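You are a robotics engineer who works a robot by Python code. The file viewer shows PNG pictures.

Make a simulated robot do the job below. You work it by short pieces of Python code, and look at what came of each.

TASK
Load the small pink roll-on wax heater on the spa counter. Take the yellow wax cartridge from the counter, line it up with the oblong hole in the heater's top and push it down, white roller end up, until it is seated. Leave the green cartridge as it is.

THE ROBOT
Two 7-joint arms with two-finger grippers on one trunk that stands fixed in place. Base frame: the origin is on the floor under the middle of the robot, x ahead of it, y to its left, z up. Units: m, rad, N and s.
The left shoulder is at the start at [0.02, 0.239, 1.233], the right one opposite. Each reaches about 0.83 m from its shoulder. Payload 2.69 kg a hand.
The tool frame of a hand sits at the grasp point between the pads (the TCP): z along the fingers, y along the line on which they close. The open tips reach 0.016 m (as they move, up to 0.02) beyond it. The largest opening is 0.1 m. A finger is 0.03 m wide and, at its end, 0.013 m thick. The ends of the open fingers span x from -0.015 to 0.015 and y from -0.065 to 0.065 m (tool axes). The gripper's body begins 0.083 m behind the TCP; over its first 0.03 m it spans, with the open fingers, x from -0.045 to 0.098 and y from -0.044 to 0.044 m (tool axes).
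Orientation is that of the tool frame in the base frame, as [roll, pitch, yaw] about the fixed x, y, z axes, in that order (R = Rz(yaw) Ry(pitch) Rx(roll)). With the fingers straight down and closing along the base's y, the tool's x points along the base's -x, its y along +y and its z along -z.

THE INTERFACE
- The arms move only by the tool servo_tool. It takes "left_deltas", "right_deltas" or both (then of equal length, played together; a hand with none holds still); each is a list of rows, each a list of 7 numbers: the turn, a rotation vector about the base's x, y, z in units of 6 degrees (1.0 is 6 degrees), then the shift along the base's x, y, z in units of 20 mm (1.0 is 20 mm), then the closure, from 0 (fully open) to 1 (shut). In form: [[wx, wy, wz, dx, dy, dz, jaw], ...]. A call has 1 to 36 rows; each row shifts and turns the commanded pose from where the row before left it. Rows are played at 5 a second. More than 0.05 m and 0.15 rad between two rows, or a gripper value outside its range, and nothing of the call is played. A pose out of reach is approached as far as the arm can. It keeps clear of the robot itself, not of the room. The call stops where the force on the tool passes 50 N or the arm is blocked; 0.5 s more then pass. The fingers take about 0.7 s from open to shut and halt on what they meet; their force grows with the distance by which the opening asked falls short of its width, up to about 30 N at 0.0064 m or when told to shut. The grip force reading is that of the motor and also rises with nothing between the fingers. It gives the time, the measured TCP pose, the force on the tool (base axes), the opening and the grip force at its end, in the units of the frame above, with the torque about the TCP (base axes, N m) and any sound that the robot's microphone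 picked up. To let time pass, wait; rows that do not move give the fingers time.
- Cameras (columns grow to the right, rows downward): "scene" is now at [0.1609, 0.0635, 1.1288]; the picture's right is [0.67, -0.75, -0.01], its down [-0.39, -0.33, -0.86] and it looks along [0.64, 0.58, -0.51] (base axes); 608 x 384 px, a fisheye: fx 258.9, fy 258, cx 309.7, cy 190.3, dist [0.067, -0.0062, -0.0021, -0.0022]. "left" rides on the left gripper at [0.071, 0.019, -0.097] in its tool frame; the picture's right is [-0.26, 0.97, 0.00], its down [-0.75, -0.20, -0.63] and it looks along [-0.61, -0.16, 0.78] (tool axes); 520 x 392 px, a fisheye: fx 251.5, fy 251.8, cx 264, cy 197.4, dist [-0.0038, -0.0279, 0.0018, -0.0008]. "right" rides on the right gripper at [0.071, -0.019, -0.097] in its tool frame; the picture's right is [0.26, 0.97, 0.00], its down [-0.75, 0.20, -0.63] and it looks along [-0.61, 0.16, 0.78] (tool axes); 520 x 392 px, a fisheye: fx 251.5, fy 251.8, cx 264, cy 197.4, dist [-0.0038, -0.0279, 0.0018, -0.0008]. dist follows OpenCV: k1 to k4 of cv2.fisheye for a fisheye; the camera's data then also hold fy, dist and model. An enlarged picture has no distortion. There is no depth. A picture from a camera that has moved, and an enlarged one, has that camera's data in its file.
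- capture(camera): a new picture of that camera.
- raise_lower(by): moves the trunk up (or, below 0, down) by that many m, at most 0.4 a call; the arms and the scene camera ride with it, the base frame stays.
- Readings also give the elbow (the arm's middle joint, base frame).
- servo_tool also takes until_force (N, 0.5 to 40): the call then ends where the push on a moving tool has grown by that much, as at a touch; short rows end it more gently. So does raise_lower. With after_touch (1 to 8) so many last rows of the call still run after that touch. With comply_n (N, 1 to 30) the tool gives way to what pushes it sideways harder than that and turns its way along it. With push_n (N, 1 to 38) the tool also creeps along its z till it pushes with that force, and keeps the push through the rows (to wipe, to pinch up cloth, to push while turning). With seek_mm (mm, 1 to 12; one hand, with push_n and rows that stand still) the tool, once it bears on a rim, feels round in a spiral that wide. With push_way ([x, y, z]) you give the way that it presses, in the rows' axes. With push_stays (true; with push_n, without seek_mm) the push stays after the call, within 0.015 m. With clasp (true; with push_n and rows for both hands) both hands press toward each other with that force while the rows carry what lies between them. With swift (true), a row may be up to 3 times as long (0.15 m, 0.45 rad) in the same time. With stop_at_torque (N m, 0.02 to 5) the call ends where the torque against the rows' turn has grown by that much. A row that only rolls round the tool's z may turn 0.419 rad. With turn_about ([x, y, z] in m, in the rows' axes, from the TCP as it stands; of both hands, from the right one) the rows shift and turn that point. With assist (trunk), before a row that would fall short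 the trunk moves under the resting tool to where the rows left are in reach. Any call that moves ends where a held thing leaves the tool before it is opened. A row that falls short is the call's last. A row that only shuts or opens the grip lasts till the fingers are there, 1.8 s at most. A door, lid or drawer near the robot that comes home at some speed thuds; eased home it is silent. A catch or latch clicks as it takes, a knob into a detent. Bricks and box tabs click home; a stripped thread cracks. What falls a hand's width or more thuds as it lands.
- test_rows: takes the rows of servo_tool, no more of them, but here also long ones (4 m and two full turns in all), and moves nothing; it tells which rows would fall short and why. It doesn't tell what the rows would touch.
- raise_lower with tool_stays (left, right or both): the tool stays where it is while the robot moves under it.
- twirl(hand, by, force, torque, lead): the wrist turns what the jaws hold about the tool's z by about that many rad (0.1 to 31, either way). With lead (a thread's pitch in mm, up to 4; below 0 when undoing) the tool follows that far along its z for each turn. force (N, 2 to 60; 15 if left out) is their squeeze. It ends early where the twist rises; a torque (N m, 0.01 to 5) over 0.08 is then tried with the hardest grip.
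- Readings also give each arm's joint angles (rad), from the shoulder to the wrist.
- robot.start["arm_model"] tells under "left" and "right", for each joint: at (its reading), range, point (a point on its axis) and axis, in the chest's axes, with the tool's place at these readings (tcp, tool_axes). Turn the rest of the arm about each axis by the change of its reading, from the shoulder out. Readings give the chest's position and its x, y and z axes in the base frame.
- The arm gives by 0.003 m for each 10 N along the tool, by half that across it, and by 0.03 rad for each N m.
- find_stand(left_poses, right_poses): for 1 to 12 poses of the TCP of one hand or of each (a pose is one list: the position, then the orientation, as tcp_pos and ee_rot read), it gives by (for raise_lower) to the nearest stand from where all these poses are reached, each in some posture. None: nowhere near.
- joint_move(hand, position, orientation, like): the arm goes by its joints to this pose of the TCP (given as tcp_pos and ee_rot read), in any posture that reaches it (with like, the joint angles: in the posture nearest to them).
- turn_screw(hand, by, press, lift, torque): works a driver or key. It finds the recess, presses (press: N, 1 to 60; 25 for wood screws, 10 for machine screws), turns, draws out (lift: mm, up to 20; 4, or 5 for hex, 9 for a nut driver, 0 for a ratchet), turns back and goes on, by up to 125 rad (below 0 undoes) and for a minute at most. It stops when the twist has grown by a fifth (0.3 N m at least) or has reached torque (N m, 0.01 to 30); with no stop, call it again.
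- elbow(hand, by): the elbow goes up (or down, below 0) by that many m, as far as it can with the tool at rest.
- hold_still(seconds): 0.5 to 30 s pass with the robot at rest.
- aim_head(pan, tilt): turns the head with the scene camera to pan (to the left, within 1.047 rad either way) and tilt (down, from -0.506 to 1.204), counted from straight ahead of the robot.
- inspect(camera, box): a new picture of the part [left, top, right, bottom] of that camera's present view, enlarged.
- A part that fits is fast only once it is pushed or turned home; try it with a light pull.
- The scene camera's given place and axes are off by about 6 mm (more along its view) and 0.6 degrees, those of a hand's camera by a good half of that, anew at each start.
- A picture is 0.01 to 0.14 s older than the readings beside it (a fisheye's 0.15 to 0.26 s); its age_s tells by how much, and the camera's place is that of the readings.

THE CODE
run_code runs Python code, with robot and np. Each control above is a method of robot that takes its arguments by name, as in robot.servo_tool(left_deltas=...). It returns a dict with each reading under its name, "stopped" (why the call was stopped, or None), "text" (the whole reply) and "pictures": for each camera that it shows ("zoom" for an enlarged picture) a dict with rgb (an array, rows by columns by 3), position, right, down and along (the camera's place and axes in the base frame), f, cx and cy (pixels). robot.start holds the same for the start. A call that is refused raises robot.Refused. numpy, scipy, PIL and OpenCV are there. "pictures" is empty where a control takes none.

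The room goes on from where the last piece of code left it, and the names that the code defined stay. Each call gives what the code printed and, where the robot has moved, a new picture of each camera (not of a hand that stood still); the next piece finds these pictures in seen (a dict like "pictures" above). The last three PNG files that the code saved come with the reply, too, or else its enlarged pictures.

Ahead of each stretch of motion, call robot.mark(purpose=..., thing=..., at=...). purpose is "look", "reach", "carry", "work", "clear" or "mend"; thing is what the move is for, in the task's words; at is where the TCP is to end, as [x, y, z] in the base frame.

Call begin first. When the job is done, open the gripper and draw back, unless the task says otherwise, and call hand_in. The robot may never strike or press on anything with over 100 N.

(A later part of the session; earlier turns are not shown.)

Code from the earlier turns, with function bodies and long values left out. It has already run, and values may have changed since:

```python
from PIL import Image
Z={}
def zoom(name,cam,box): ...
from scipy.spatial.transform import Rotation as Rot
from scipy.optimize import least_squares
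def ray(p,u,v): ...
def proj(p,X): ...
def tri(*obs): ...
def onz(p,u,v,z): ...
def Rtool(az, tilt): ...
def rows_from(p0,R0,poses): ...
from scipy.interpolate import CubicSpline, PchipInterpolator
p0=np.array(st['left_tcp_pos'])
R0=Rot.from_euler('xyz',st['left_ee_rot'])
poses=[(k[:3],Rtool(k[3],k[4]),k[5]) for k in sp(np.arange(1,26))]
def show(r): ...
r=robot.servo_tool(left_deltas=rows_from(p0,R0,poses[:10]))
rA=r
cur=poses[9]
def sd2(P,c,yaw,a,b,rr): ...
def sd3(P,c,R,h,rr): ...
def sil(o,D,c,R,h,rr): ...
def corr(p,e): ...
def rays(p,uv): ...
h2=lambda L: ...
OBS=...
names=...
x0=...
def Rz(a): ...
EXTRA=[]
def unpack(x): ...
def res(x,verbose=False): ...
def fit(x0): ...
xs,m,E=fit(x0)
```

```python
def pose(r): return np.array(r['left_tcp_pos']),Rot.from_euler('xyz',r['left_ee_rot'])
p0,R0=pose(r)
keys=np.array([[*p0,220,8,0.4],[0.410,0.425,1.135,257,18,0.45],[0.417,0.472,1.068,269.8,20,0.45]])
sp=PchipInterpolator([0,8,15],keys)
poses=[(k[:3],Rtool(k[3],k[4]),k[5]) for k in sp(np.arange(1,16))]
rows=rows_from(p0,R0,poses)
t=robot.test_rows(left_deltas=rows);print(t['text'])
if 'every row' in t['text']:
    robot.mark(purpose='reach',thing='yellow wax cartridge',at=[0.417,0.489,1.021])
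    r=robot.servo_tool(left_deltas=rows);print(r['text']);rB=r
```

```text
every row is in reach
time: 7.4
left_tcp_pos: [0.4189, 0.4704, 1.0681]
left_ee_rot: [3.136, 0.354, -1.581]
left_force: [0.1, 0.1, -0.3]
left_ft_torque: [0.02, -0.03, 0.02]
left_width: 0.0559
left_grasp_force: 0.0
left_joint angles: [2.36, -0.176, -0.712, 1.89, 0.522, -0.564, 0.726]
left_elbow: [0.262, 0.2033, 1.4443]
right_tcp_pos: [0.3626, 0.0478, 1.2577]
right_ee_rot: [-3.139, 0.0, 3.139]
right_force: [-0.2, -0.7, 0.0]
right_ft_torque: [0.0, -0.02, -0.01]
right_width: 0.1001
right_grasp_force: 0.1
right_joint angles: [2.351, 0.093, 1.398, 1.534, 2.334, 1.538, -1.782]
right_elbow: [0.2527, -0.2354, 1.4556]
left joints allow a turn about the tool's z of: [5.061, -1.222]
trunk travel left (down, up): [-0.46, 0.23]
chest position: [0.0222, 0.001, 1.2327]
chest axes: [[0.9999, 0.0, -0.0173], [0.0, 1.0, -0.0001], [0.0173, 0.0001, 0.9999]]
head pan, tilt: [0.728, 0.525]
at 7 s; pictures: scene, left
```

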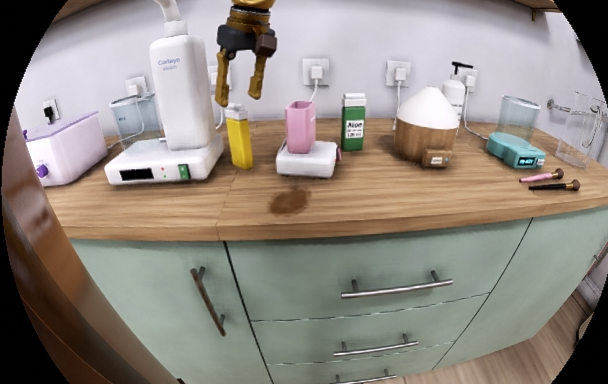

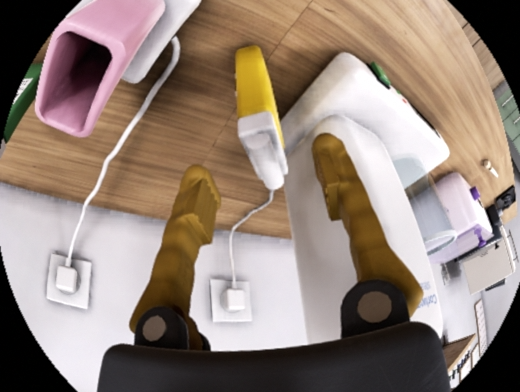

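```python
PB=seen['left']
zoom('bh','left',[30,20,130,140]); zoom('by','left',[185,40,340,195]); zoom('bf','scene',[200,60,285,130])
for n in ['bh','by','bf']:
    im=Image.fromarray(Z[n]['rgb']); im.resize((im.width*2,im.height*2),Image.BICUBIC).save(n+'.png')
```

```text
at 7 s; pictures: bh.png, by.png, bf.png
```

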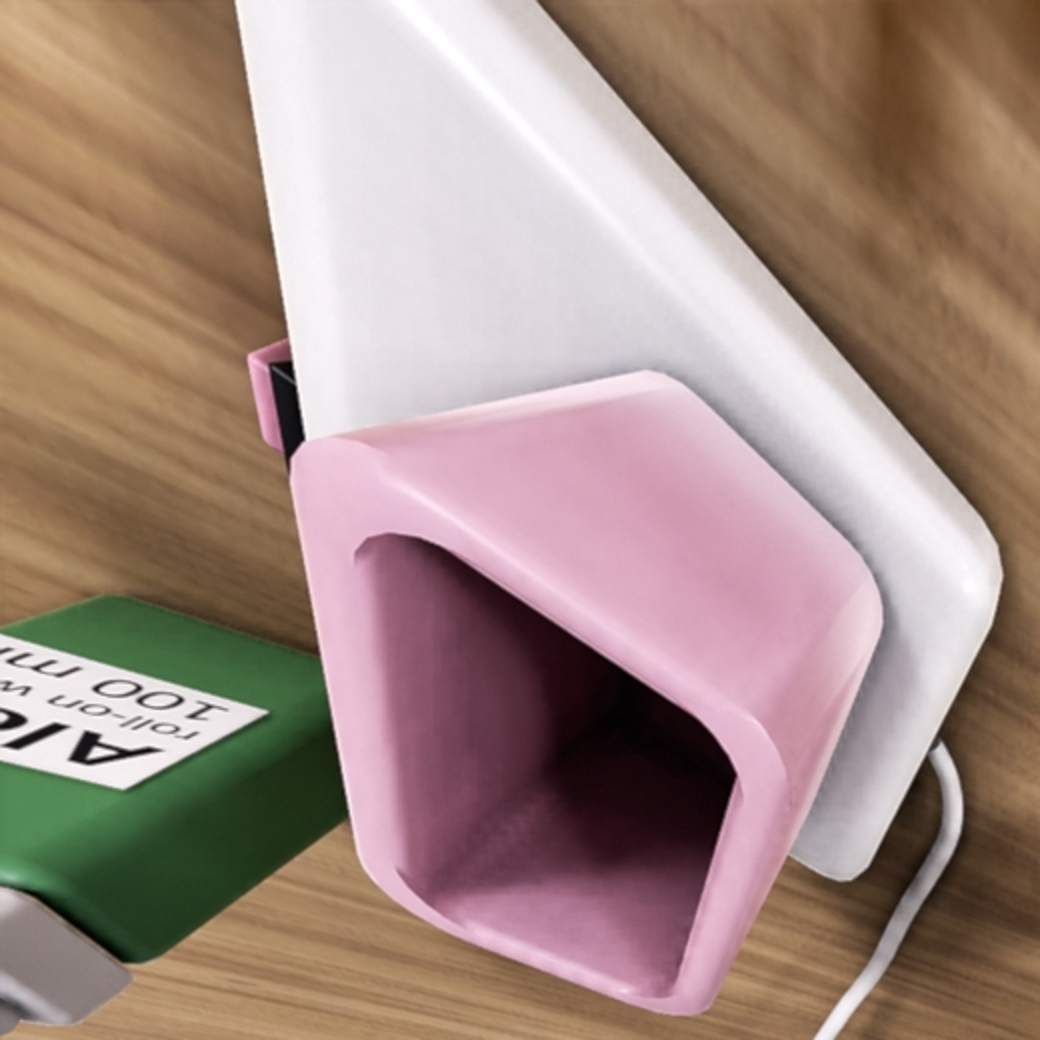

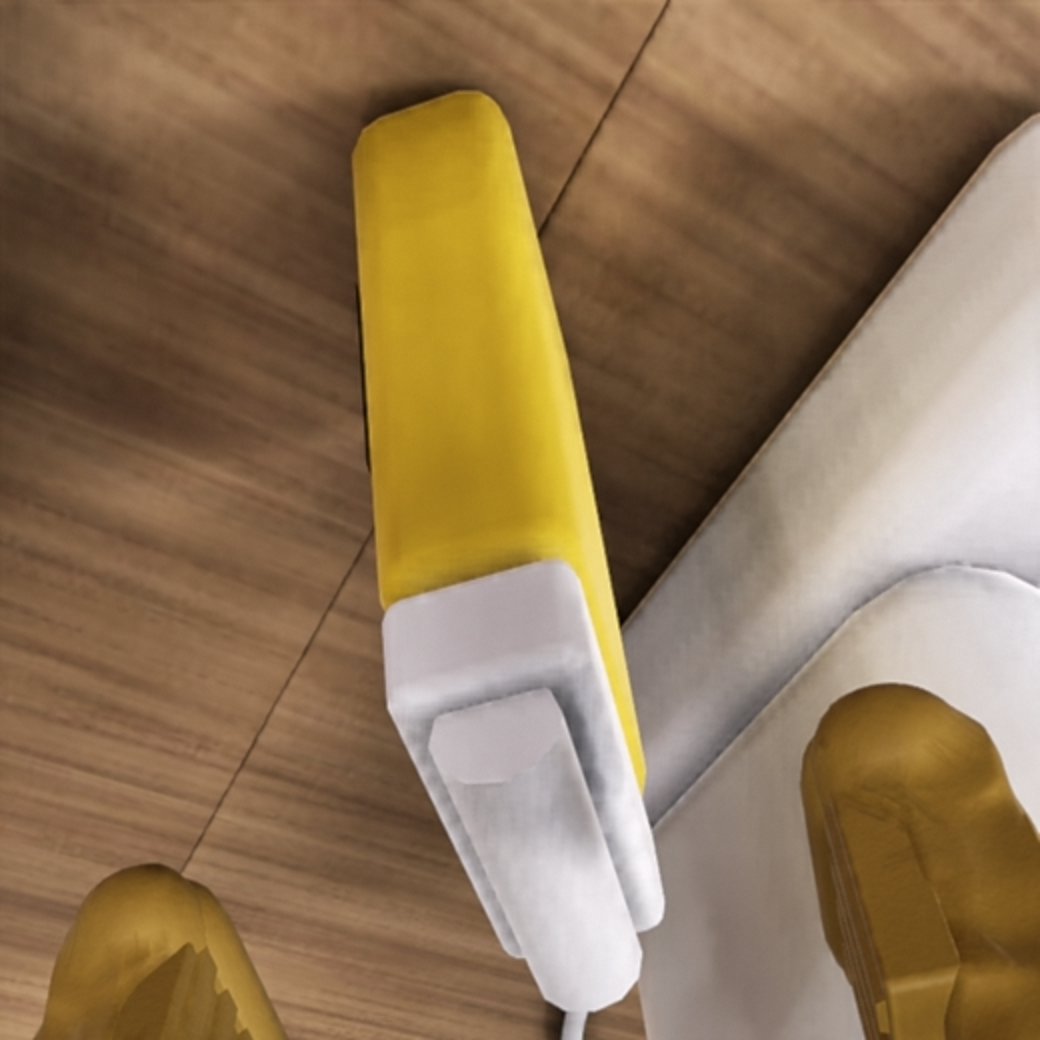

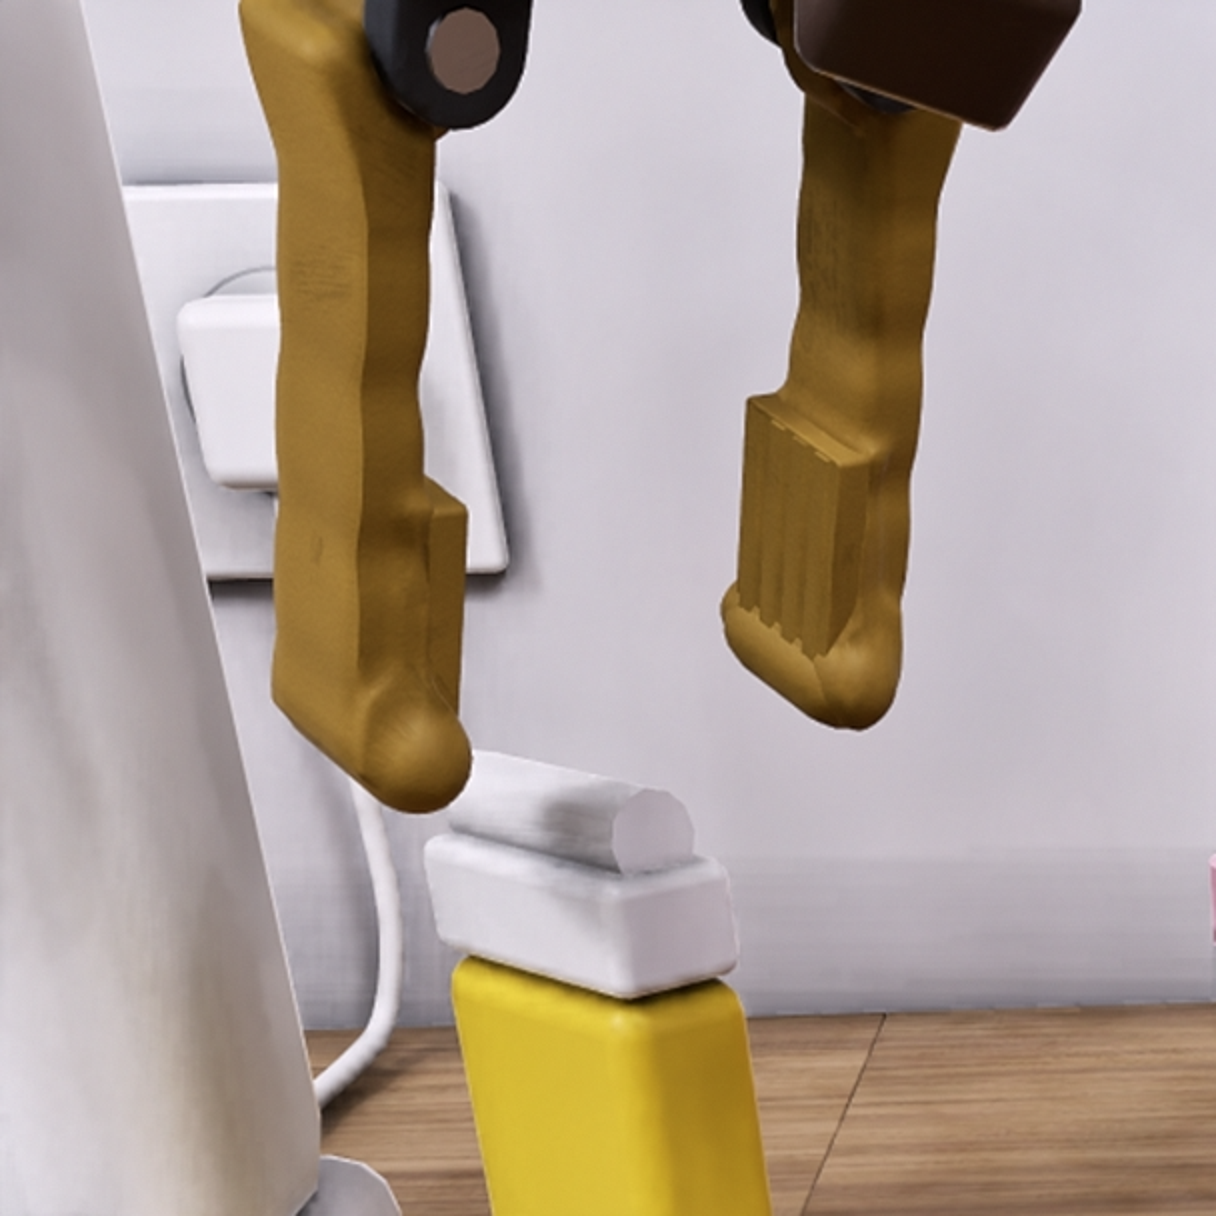

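```python
OBS+=[('bh','L','top',h2([(291,475),(322,660),(355,840),(380,885),(460,937),(560,980),(660,1013),(705,1013),(305,442),(786,780),(755,720)])),
('bh','L','in',h2([(356,550),(400,534),(520,598),(660,692),(720,742)])),
('bh','L','bot',h2([(680,385),(770,470),(860,560),(882,610)])),
('by','L','body',h2([(352,160),(365,128),(420,104),(470,90),(505,118),(540,240),(570,370),(610,580),(643,760),(374,520),(380,590),(356,250)])),
('by','L','cap',h2([(383,625),(387,700),(440,820),(505,950),(664,910),(652,830),(480,580),(560,560),(400,601)]))]
# pad's rear corner (tool x=+px, z=pz) on both fingers, seen by the scene and the hand camera
def toolpt(r,v):
    p,R=pose(r); return p+R.apply(v)
PADS=[('af','S',rA,+1,(304/2,296/2)),('af','S',rA,-1,(886/2,275/2)),('bf','S',rB,+1,(467/2,508/2)),('bf','S',rB,-1,(840/2,464/2)),('by','L',rB,+1,(888/2,985/2))]
def padres(m,E,ret=False):
    A=[];b=[]
    for n,c,rr,s,uv in PADS:
        o,D=rays(corr(Z[n],E[c]),[uv]);d=D[0];M=np.eye(3)-np.outer(d,d)
        p,R=pose(rr);Rm=R.as_matrix()
        A.append(M@Rm@np.diag([1,s,1]));b.append(M@(o-p-Rm[:,1]*s*rr['left_width']/2))
    A=np.vstack(A);b=np.concatenate(b);v=np.linalg.lstsq(A,b,rcond=None)[0]
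    if ret: return v,A@v-b
    return (A@v-b)/0.0006
EXTRA=[padres]
xs,m,E=fit(xs);print(padres(m,E,True))
# hole floor
def inheater(P):
    return (P-np.array([m['hx'],m['hy'],m['hz']]))@Rz(m['hyaw'])
for n,uv in (('ah',(540/2,548/2)),('bh',(640/2,715/2)),('bh',(700/2,762/2))):
    o,D=rays(corr(Z[n],E['L']),[uv]);o2=inheater(o);d2=D[0]@Rz(m['hyaw'])
    print(o2+d2*(0.0265-o2[0])/d2[0])
```

```text
ah top [-0.2  0.9  0.5 -0.   0.1  0.2 -0.1 -0.7 -0.8 -0.7 -0.   0.4]
lh top [-0.3  1.1  0.7  0.2 -0.5 -0.1  0.2  0.2 -0.   0.6  0.   0.5]
sh top [ 0.2 -0.4  0.2  0.2  0.1 -0.4  1.1  1.2]
rh top [-0.7 -0.6  0.1  0.3 -0.1 -0.3  0.2  0.5  0.3]
ah in [ 0.2  0.4  0.2 -0.1  0.1  0.7  1.   0.9]
lh in [ 0.1 -0.6 -0.7  0.2 -0.3]
sh in [ 0.7 -1.5 -1.9 -0.6 -0.2]
rh in [-0.7  0.  -0.4 -1.1  0.1]
ah bot [ 0.2  0.2  0.   0.1 -0.1]
lh bot [ 0.  -0.  -0.4 -0.8 -0.2]
sh bot [ 0.2  0.8  0.2 -0.2]
rh bot [ 0.2 -0.3 -0.8  0. ]
ay body [-0.1  0.1  0.3  0.2  0.4 -0.1 -0.1 -0.  -0.2 -0.3]
ly body [ 0.   0.1  0.1 -0.2  0.   0.   0.3 -0.4]
sy body [-0.1 -0.   0.1  0.1 -0.2 -0.1 -0.2  0.3  0.1]
ry body [ 0.3 -0.5 -0.2  0.2  0.2  0.3 -0.9 -1.2]
sy cap [-0.2  0.1  0.3  0.   0.1  0.1  0.4  0.1 -0.3]
ly cap [-0.5 -0.   0.4 -0.4 -0.4]
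ay cap [0.  0.  0.3 0.1 0.4 0.1]
ry cap [ 0.1 -0.1  0.2 -0.4  0.1 -0.3]
bh top [-0.3 -0.2 -0.3 -0.8 -0.   1.1 -0.1  0.6 -0.1  0.4  0.4]
bh in [ 0.8 -0.  -0.   0.  -0.1]
bh bot [-0.3 -0.6 -0.8 -0.3]
by body [ 0.2  0.2  0.2  0.1 -0.4  0.2 -0.  -0.  -0.2  0.  -0.2  0.3]
by cap [-0.1 -0.1  0.1  0.1 -0.  -0.1 -0.2 -0.1 -0.1]
hx 0.4893 0.0005; hy 0.3876 0.0006; hz 1.0355 0.0023; hyaw 29.8 0.0057; ha 0.0346 0.0002; hb 0.0218 0.0002; hr 0.0097 0.0005; ia 0.0292 0.0003; ib 0.017 0.0003; ir 0.0074 0.0008; hz0 0.955 0.0024; cx 0.416 0.0003; cy 0.4889 0.0005; cyaw 89.22 0.0079; ca 0.0251 0.0003; cb 0.0121 0.0002; cr 0.0061 0.0007; z0 0.9081 0.0025; z1 1.0132 0.0023; pa 0.0251 0.0004; pb 0.0113 0.0003; pr 0.0035 0.0007; z2 1.0299 0.0023; {'L': array([ 0.0018, -0.0013, -0.003 ,  0.0051, -0.0061,  0.0066]), 'S': array([-0.0048, -0.0057, -0.0066, -0.0068, -0.0051,  0.0007]), 'R': array([ 0.0025, -0.003 , -0.0022,  0.0044, -0.01  ,  0.0005])}
(array([ 0.0086,  0.0016, -0.0166]), array([-0.0016,  0.001 , -0.0002,  0.0002, -0.0001, -0.0003, -0.0001,
        0.0001, -0.0001,  0.0003, -0.0002,  0.0003,  0.0025,  0.0004,
        0.0003]))
[ 0.0265 -0.0027 -0.0721]
[ 0.0265 -0.0126 -0.0764]
[ 0.0265 -0.0004 -0.0733]
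at 7 s; pictures: none, as the robot has not moved
```

```python
from scipy.spatial.transform import Slerp
def seg(p0,R0,p1,R1,n,j0,j1,ease=True):
    out=[];sl=Slerp([0,1],Rot.concatenate([R0,R1]))
    for i in range(1,n+1):
        s=i/n
        if ease: s=s*s*(3-2*s)
        out.append((np.array(p0)+(np.array(p1)-p0)*s,sl(s),j0+(j1-j0)*s))
    return out
p0,R0=pose(r)
G=np.array([0.416,0.489,1.015]);RG=Rtool(269.3,20)
poses=seg(p0,R0,G,RG,7,0.45,0.52)+[(G,RG,0.66),(G,RG,1.0),(G,RG,1.0)]
robot.mark(purpose='reach',thing='yellow wax cartridge',at=list(G))
r=robot.servo_tool(left_deltas=rows_from(p0,R0,poses));show(r);rG=r
zoom('gy','left',[185,75,355,275]); zoom('gf','scene',[200,85,285,175])
for n in ['gy','gf']:
    im=Image.fromarray(Z[n]['rgb']); im.resize((im.width*2,im.height*2),Image.BICUBIC).save(n+'.png')
```

```text
None {'time': 10.3, 'left_tcp_pos': [0.4148, 0.4915, 1.0162], 'left_ee_rot': [-3.138, 0.346, -1.578], 'left_force': [0.3, -0.5, -0.4], 'left_mean force': [0.12, 0.22, 0.17], 'left_ft_torque': [-0.04, 0.0, 0.05], 'left_width': 0.024, 'left_grasp_force': 29.6, 'left_joint angles': [2.271, -0.061, -0.665, 1.871, 0.545, -0.428, 0.693], 'left_elbow': [0.2814, 0.2358, 1.4229], "left joints allow a turn about the tool's z of": [5.061, -2.443], 'chest position': [0.0223, 0.0009, 1.2327]}
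at 10 s; pictures: scene, left, gy.png, gf.png
```

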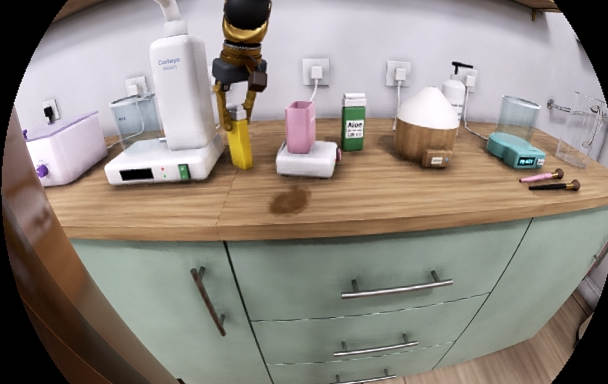

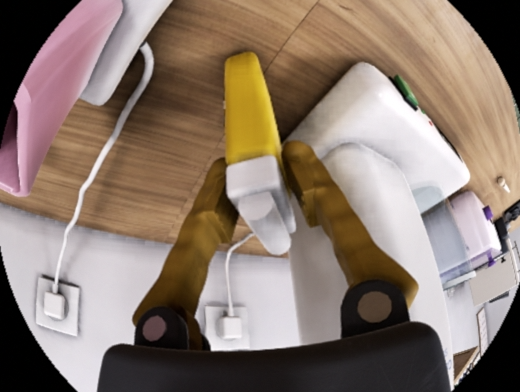

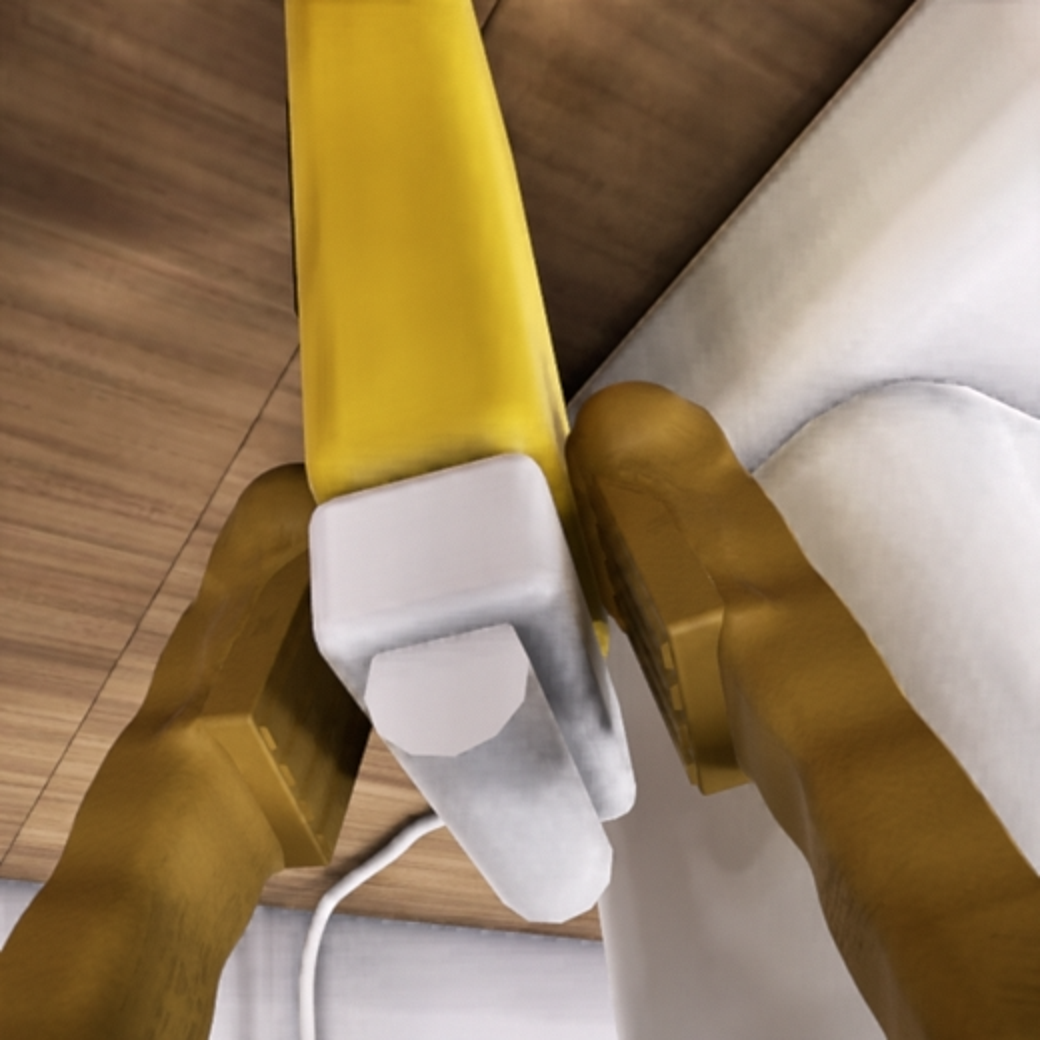

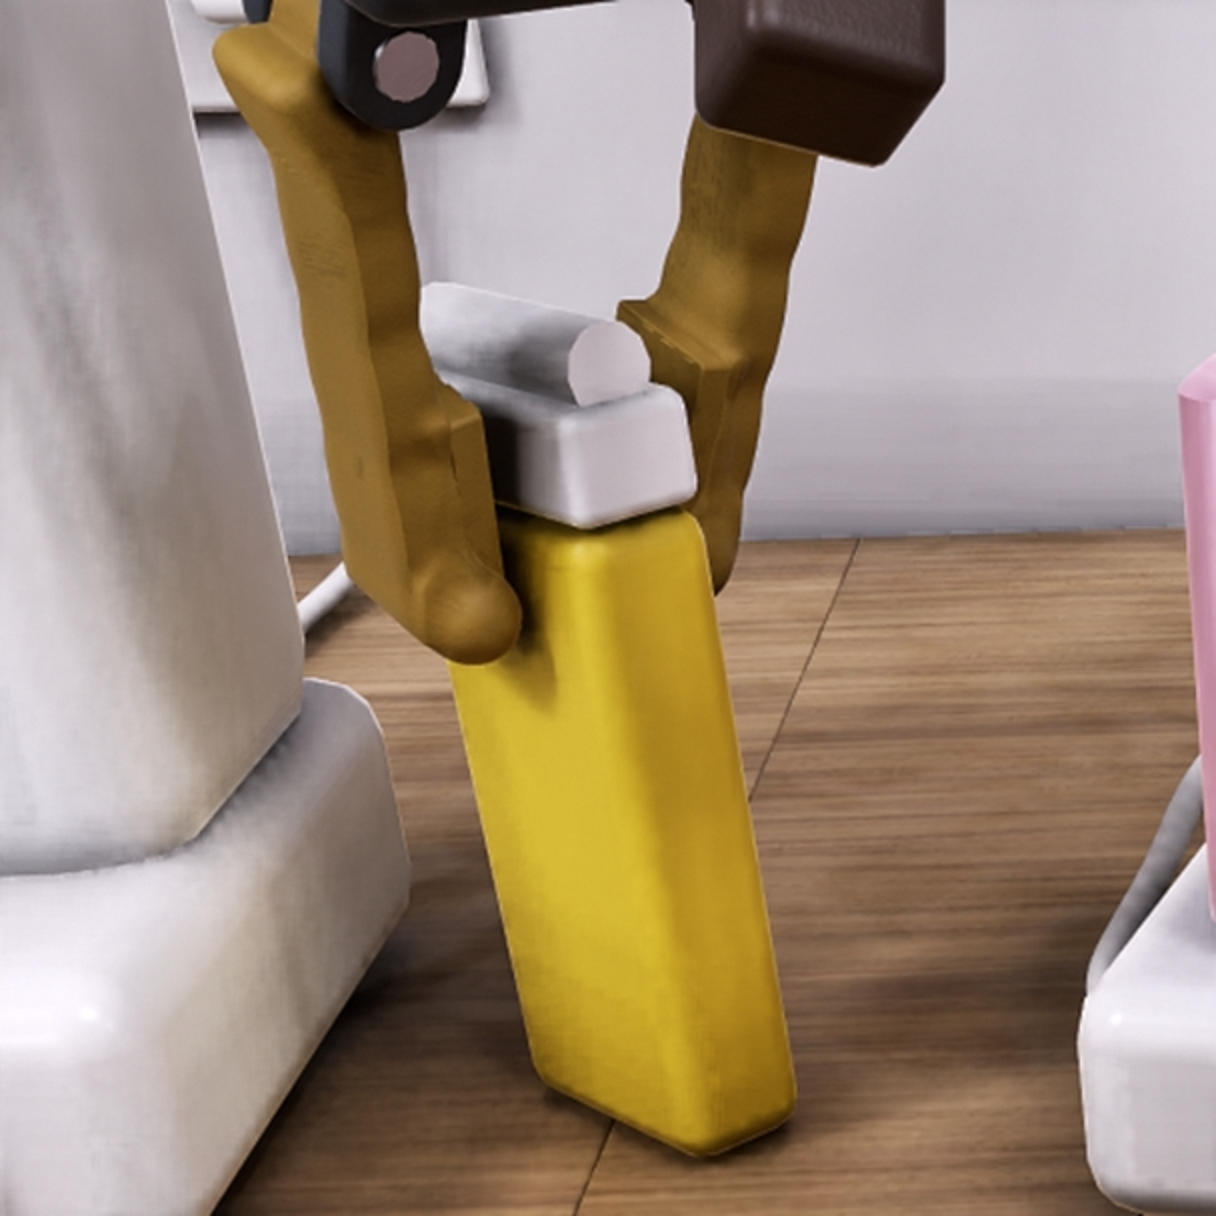

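```python
zoom('gy2','left',[190,45,340,260])
p0,R0=pose(r)
H=np.array([0.4916,0.3889,1.157])
keys=np.array([[*p0,269.6,19.85],[0.4155,0.490,1.035,269,19.85],[0.424,0.478,1.105,260,19.85],[0.447,0.448,1.160,240,19.85],[0.480,0.404,1.170,216,19.85],[*H,209.8,19.85]])
sp=PchipInterpolator([0,3,8,13,18,23],keys)
poses=[(k[:3],Rtool(k[3],k[4]),1.0) for k in sp(np.arange(1,24))]
rows=rows_from(p0,R0,poses)
t=robot.test_rows(left_deltas=rows+[[0,0,0,0,0,-1.5,1]]*3);print(t['text'])
if 'every row' in t['text']:
    robot.mark(purpose='carry',thing='yellow wax cartridge',at=list(H))
    r=robot.servo_tool(left_deltas=rows);show(r);rH=r
    zoom('hy','left',[170,10,330,180]); zoom('hf','scene',[262,25,338,125]); zoom('hr','right',[375,160,500,300])
    for n in ['hy','hf','hr']:
        im=Image.fromarray(Z[n]['rgb']); im.resize((im.width*2,im.height*2),Image.BICUBIC).save(n+'.png')
```

```text
every row is in reach
None {'time': 15.4, 'left_tcp_pos': [0.4935, 0.3899, 1.1556], 'left_ee_rot': [-3.137, 0.343, -2.617], 'left_force': [-0.2, 1.0, -2.3], 'left_ft_torque': [0.0, 0.03, 0.01], 'left_width': 0.024, 'left_grasp_force': 29.7, 'left_joint angles': [2.705, -0.026, -0.389, 1.836, 0.225, -0.56, 0.044], 'left_elbow': [0.1802, 0.244, 1.5146], "left joints allow a turn about the tool's z of": [4.014, -1.92], 'chest position': [0.0224, 0.0011, 1.2327]}
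at 15 s; pictures: scene, left, hy.png, hf.png, hr.png
```

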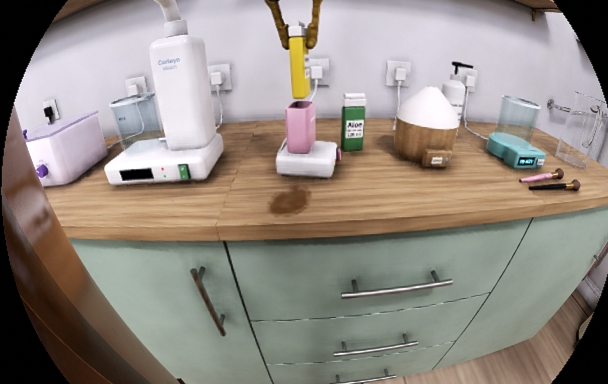

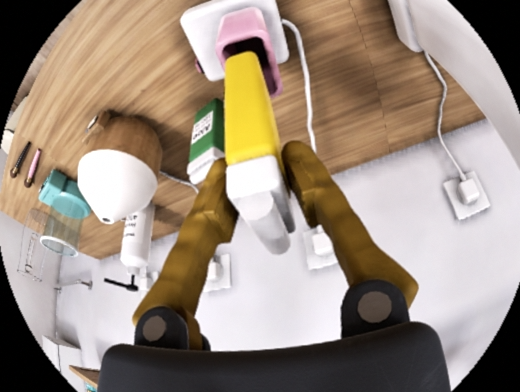

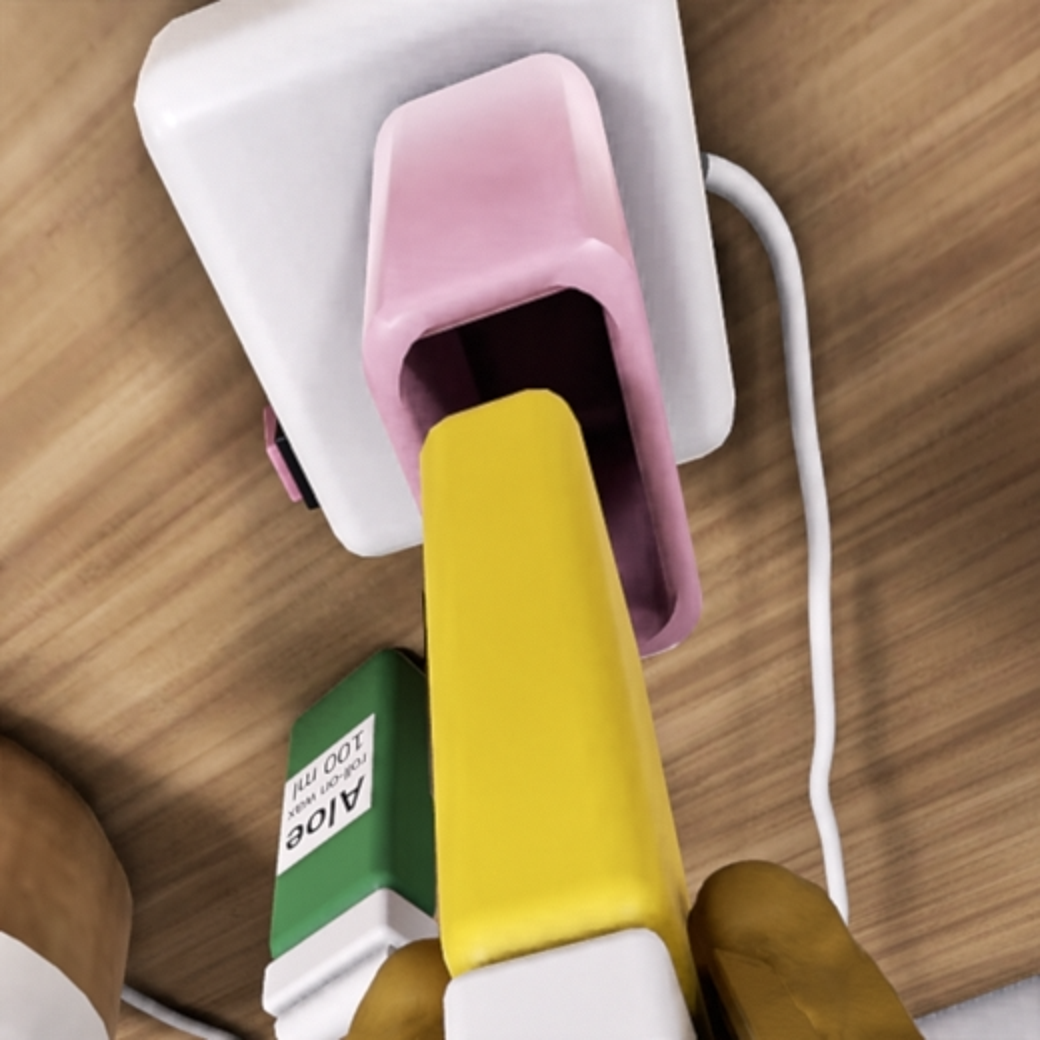

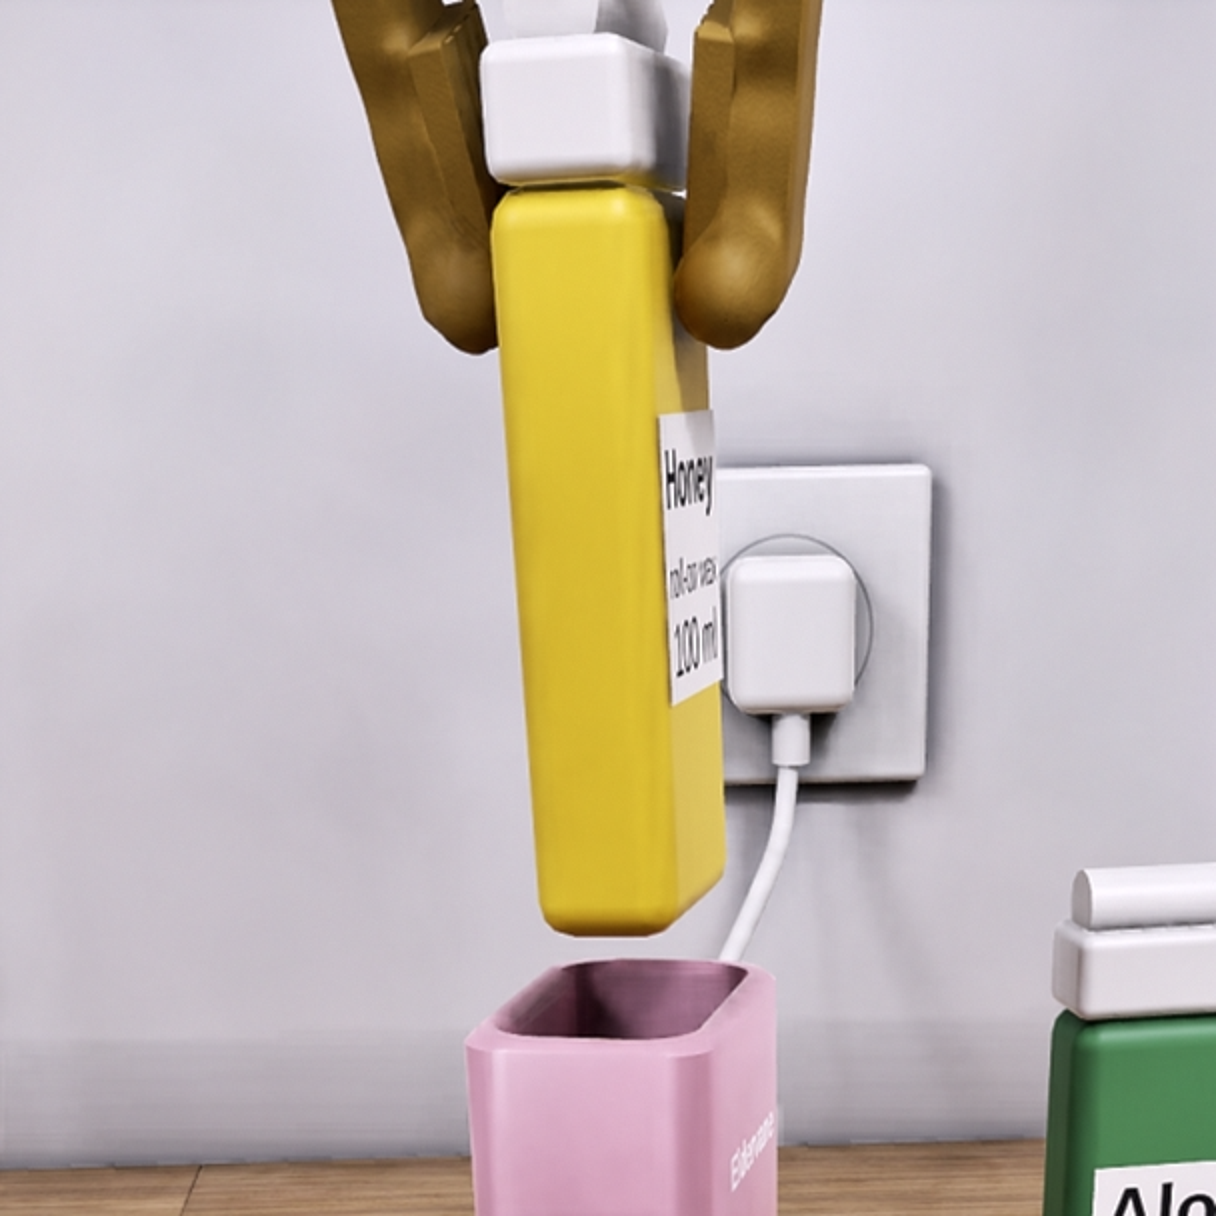

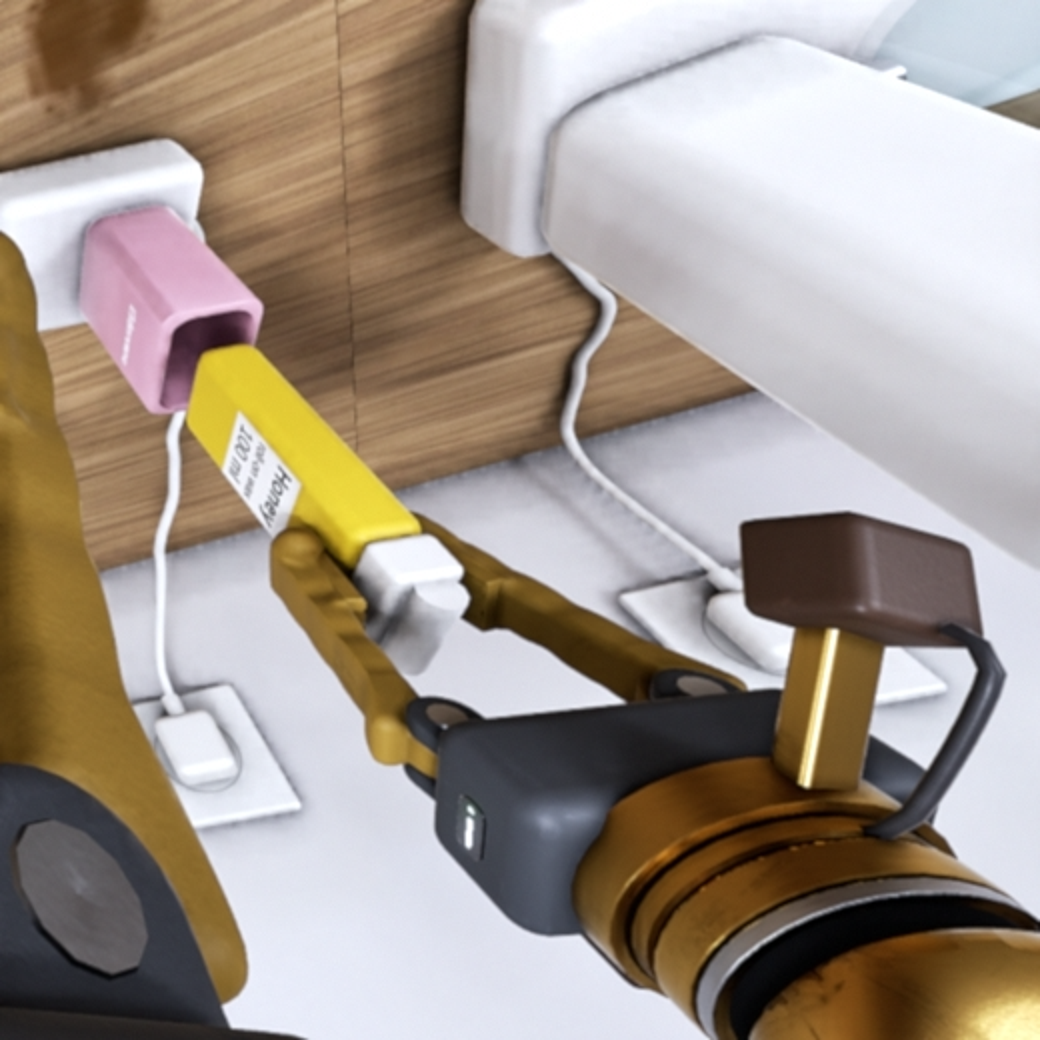

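```python
OBS+=[('hy','L','top',h2([(363,355),(380,412),(412,492),(650,655),(688,638),(702,600),(592,238),(628,265),(378,318)])),
('hy','L','in',h2([(400,385),(415,343),(490,316),(565,288),(600,302)])),
('hy','L','bot',h2([(380,130),(400,105),(470,79),(545,53),(585,75)])),
('hf','S','top',h2([(466,1043),(510,1003),(555,967),(640,958),(740,961),(775,980),(560,1052)])),
('hr','R','top',h2([(262,308),(257,335),(165,414),(147,408)]))]
xs,m,E=fit(xs)
HELD=[('hy','L','body',h2([(420,462),(432,428),(480,405),(530,389),(568,403),(600,515),(635,640),(680,868),(424,560),(432,780),(440,930)])),
('hy','L','cap',h2([(445,995),(460,977),(550,950),(640,928),(680,995)])),
('hf','S','body',h2([(491,230),(505,450),(524,700),(540,905),(565,935),(610,937),(655,935),(700,898),(724,865),(722,780),(709,380)])),
('hf','S','cap',h2([(480,65),(487,160),(510,183),(560,181),(500,40),(590,33),(660,50)])),
('hr','R','body',h2([(187,420),(195,380),(205,352),(245,344),(300,393),(380,479),(415,518),(215,462),(262,525)])),
('hr','R','cap',h2([(430,535),(463,570),(354,575)]))]
def heldfit(HELD,x0):
    def f(x):
        R=Rot.from_rotvec([x[3],x[4],0]).as_matrix()@Rz(x[5]);out=[];L=m['z1']-m['z0'];Lc=m['z2']-m['z1']
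        for n,c,k,uv in HELD:
            o,D=rays(corr(Z[n],E[c]),uv)
            if k=='body': out.append(sil(o,D,x[:3]+R[:,2]*L/2,R,np.array([m['ca'],m['cb'],L/2]),m['cr']))
            else: out.append(sil(o,D,x[:3]+R[:,2]*(L+Lc/2),R,np.array([m['pa'],m['pb'],Lc/2]),m['pr']))
        return np.concatenate(out)/0.0004
    s=least_squares(f,x0,loss='soft_l1',x_scale=0.001);print(np.round(s.fun*0.4,1))
    print('bottom',s.x[:3],'in heater',inheater(s.x[:3]),'angles',np.degrees(s.x[3:]));return s.x
hx=heldfit(HELD,np.array([0.491,0.3885,1.0475,0,0,np.radians(30)]))
```

```text
ah top [ 0.   1.1  0.6  0.1  0.3  0.4 -0.1 -1.1 -1.3 -1.1 -0.3  0.6]
lh top [-0.2  1.4  1.   0.5 -0.3 -0.2  0.2  0.2 -0.2  0.3 -0.2  0.3]
sh top [ 0.2 -0.2  0.2  0.1  0.1 -0.4  0.4  0.3]
rh top [-0.4 -0.4  0.2  0.2 -0.3 -0.5  0.2  0.5  0.5]
ah in [0.5 0.7 0.4 0.2 0.2 0.7 0.7 0.5]
lh in [ 0.1 -0.7 -1.1  0.  -0.5]
sh in [ 1.1 -2.1 -2.4 -0.7 -0.2]
rh in [-0.8  0.3 -0.1 -1.1 -0.1]
ah bot [0.4 0.5 0.3 0.1 0.2]
lh bot [-0.2 -0.3 -0.7 -0.9 -0.3]
sh bot [ 0.3  0.8  0.2 -0.2]
rh bot [ 0.2 -0.1 -0.6  0.1]
ay body [ 0.1  0.3  0.6  0.5  0.7  0.1  0.1  0.2 -0.2 -0.3]
ly body [-0.  -0.1 -0.1 -0.4  0.  -0.   0.3 -0.3]
sy body [-0.2 -0.1  0.1  0.2 -0.  -0.  -0.2  0.2  0.1]
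ry body [ 0.2 -0.8 -0.5 -0.   0.1  0.2 -0.7 -1.1]
sy cap [-0.4 -0.1  0.3 -0.   0.1 -0.   0.3  0.2 -0.2]
ly cap [-0.4  0.1  0.5 -0.6 -0.6]
ay cap [0.2 0.2 0.2 0.4 0.6 0.4]
ry cap [-0.  -0.1  0.1 -0.5  0.  -0.2]
bh top [-0.3 -0.2 -0.3 -0.7  0.1  1.3  0.1  0.8 -0.1  0.5  0.4]
bh in [ 0.8 -0.1 -0.   0.1 -0.1]
bh bot [-0.5 -0.9 -1.  -0.4]
by body [ 0.5  0.2  0.1 -0.1 -0.6  0.  -0.2 -0.1 -0.1  0.1 -0.1  0.6]
by cap [-0.2 -0.2  0.1  0.1 -0.1 -0.  -0.2 -0.1 -0.1]
hy top [-0.3 -0.4 -0.3 -0.3  0.3  0.3  0.3  0.2 -0.6]
hy in [ 0.1 -0.3 -0.5 -0.   0.1]
hy bot [ 0.  -0.1 -0.3 -0.3 -0.2]
hf top [ 0.6 -0.3 -0.6  0.3  0.3 -0.1  0.2]
hr top [-0.6  0.1  0.6  0.4]
hx 0.491 0.0004; hy 0.3895 0.0003; hz 1.04 0.0021; hyaw 30.35 0.0052; ha 0.0346 0.0002; hb 0.0217 0.0002; hr 0.0097 0.0005; ia 0.0292 0.0003; ib 0.0168 0.0003; ir 0.007 0.0008; hz0 0.9597 0.0023; cx 0.4167 0.0003; cy 0.4896 0.0004; cyaw 89.83 0.0084; ca 0.025 0.0003; cb 0.0119 0.0002; cr 0.0059 0.0008; z0 0.9133 0.0024; z1 1.0182 0.0022; pa 0.0248 0.0004; pb 0.0112 0.0003; pr 0.0032 0.0007; z2 1.0346 0.0021; {'L': array([ 0.0008,  0.003 , -0.004 ,  0.0051,  0.0013, -0.0013]), 'S': array([-0.005 , -0.0138, -0.0069, -0.0123, -0.0056, -0.0006]), 'R': array([ 0.0025,  0.0016, -0.0026,  0.0023, -0.0057, -0.0032])}
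[ 0.2  0.   0.2  0.1 -0.1 -0.5 -0.3 -0.6  0.2  0.2 -0.  -0.2 -0.1  0.1
  0.1 -0.4  0.1  0.4  0.3  0.2 -0.2 -0.2 -0.4 -0.5 -1.  -1.  -0.7 -0.
  0.2  0.8 -0.3 -0.5 -0.4 -0.7 -0.1  0.  -0.1 -0.3  0.2  0.1 -0.3  0.6
  1.  -0.  -0.3  0. ]
bottom [0.4912 0.387  1.0549] in heater [-0.0011 -0.0023  0.015 ] angles [-1.439  -0.7397 30.3418]
at 15 s; pictures: none, as the robot has not moved
```

```python
p0,R0=pose(r)
R1=Rot.from_rotvec(np.radians([1.35,0.72,0]))*R0
p1=p0+np.array([0.0006,-0.0002,-0.009])
poses=seg(p0,R0,p1,R1,3,1,1,False)
p2=p1+np.array([0,0,-0.085])
poses+=seg(p1,R1,p2,R1,19,1,1,False)
robot.mark(purpose='work',thing='yellow wax cartridge',at=[float(p2[0]),float(p2[1]),1.067])
r=robot.servo_tool(left_deltas=rows_from(p0,R0,poses),until_force=6);print(r['text']);rI=r
zoom('iy','left',[160,0,340,200]); zoom('if','scene',[255,55,355,185])
for n in ['iy','if']:
    im=Image.fromarray(Z[n]['rgb']); im.resize((im.width*2,im.height*2),Image.BICUBIC).save(n+'.png')
```

```text
time: 20.6
left_tcp_pos: [0.4914, 0.3871, 1.0643]
left_ee_rot: [3.111, 0.345, -2.627]
left_force: [0.3, -0.1, 0.6]
left_ft_torque: [0.01, 0.01, 0.01]
left_width: 0.024
left_grasp_force: 30.6
left_joint angles: [2.525, 0.012, -0.339, 1.904, 0.241, -0.309, 0.049]
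left_elbow: [0.2289, 0.2499, 1.4788]
right_tcp_pos: [0.3611, 0.0468, 1.2581]
right_ee_rot: [-3.139, 0.0, 3.139]
right_force: [-0.1, 0.0, -0.1]
right_ft_torque: [0.0, 0.01, -0.01]
right_width: 0.1001
right_grasp_force: 0.1
right_joint angles: [2.351, 0.094, 1.396, 1.538, 2.332, 1.536, -1.78]
right_elbow: [0.2563, -0.2418, 1.4571]
left joints allow a turn about the tool's z of: [4.189, -2.269]
trunk travel left (down, up): [-0.46, 0.23]
chest position: [0.0221, 0.0009, 1.2327]
chest axes: [[0.9999, 0.0, -0.0172], [0.0, 1.0, 0.0], [0.0172, 0.0, 0.9999]]
head pan, tilt: [0.728, 0.525]
stopped in row 22 (left hand): the force on the tool changed by as much as was asked; the commanded pose now lies on the row's line, as far along as the tool got
at 21 s; pictures: scene, left, iy.png, if.png
```

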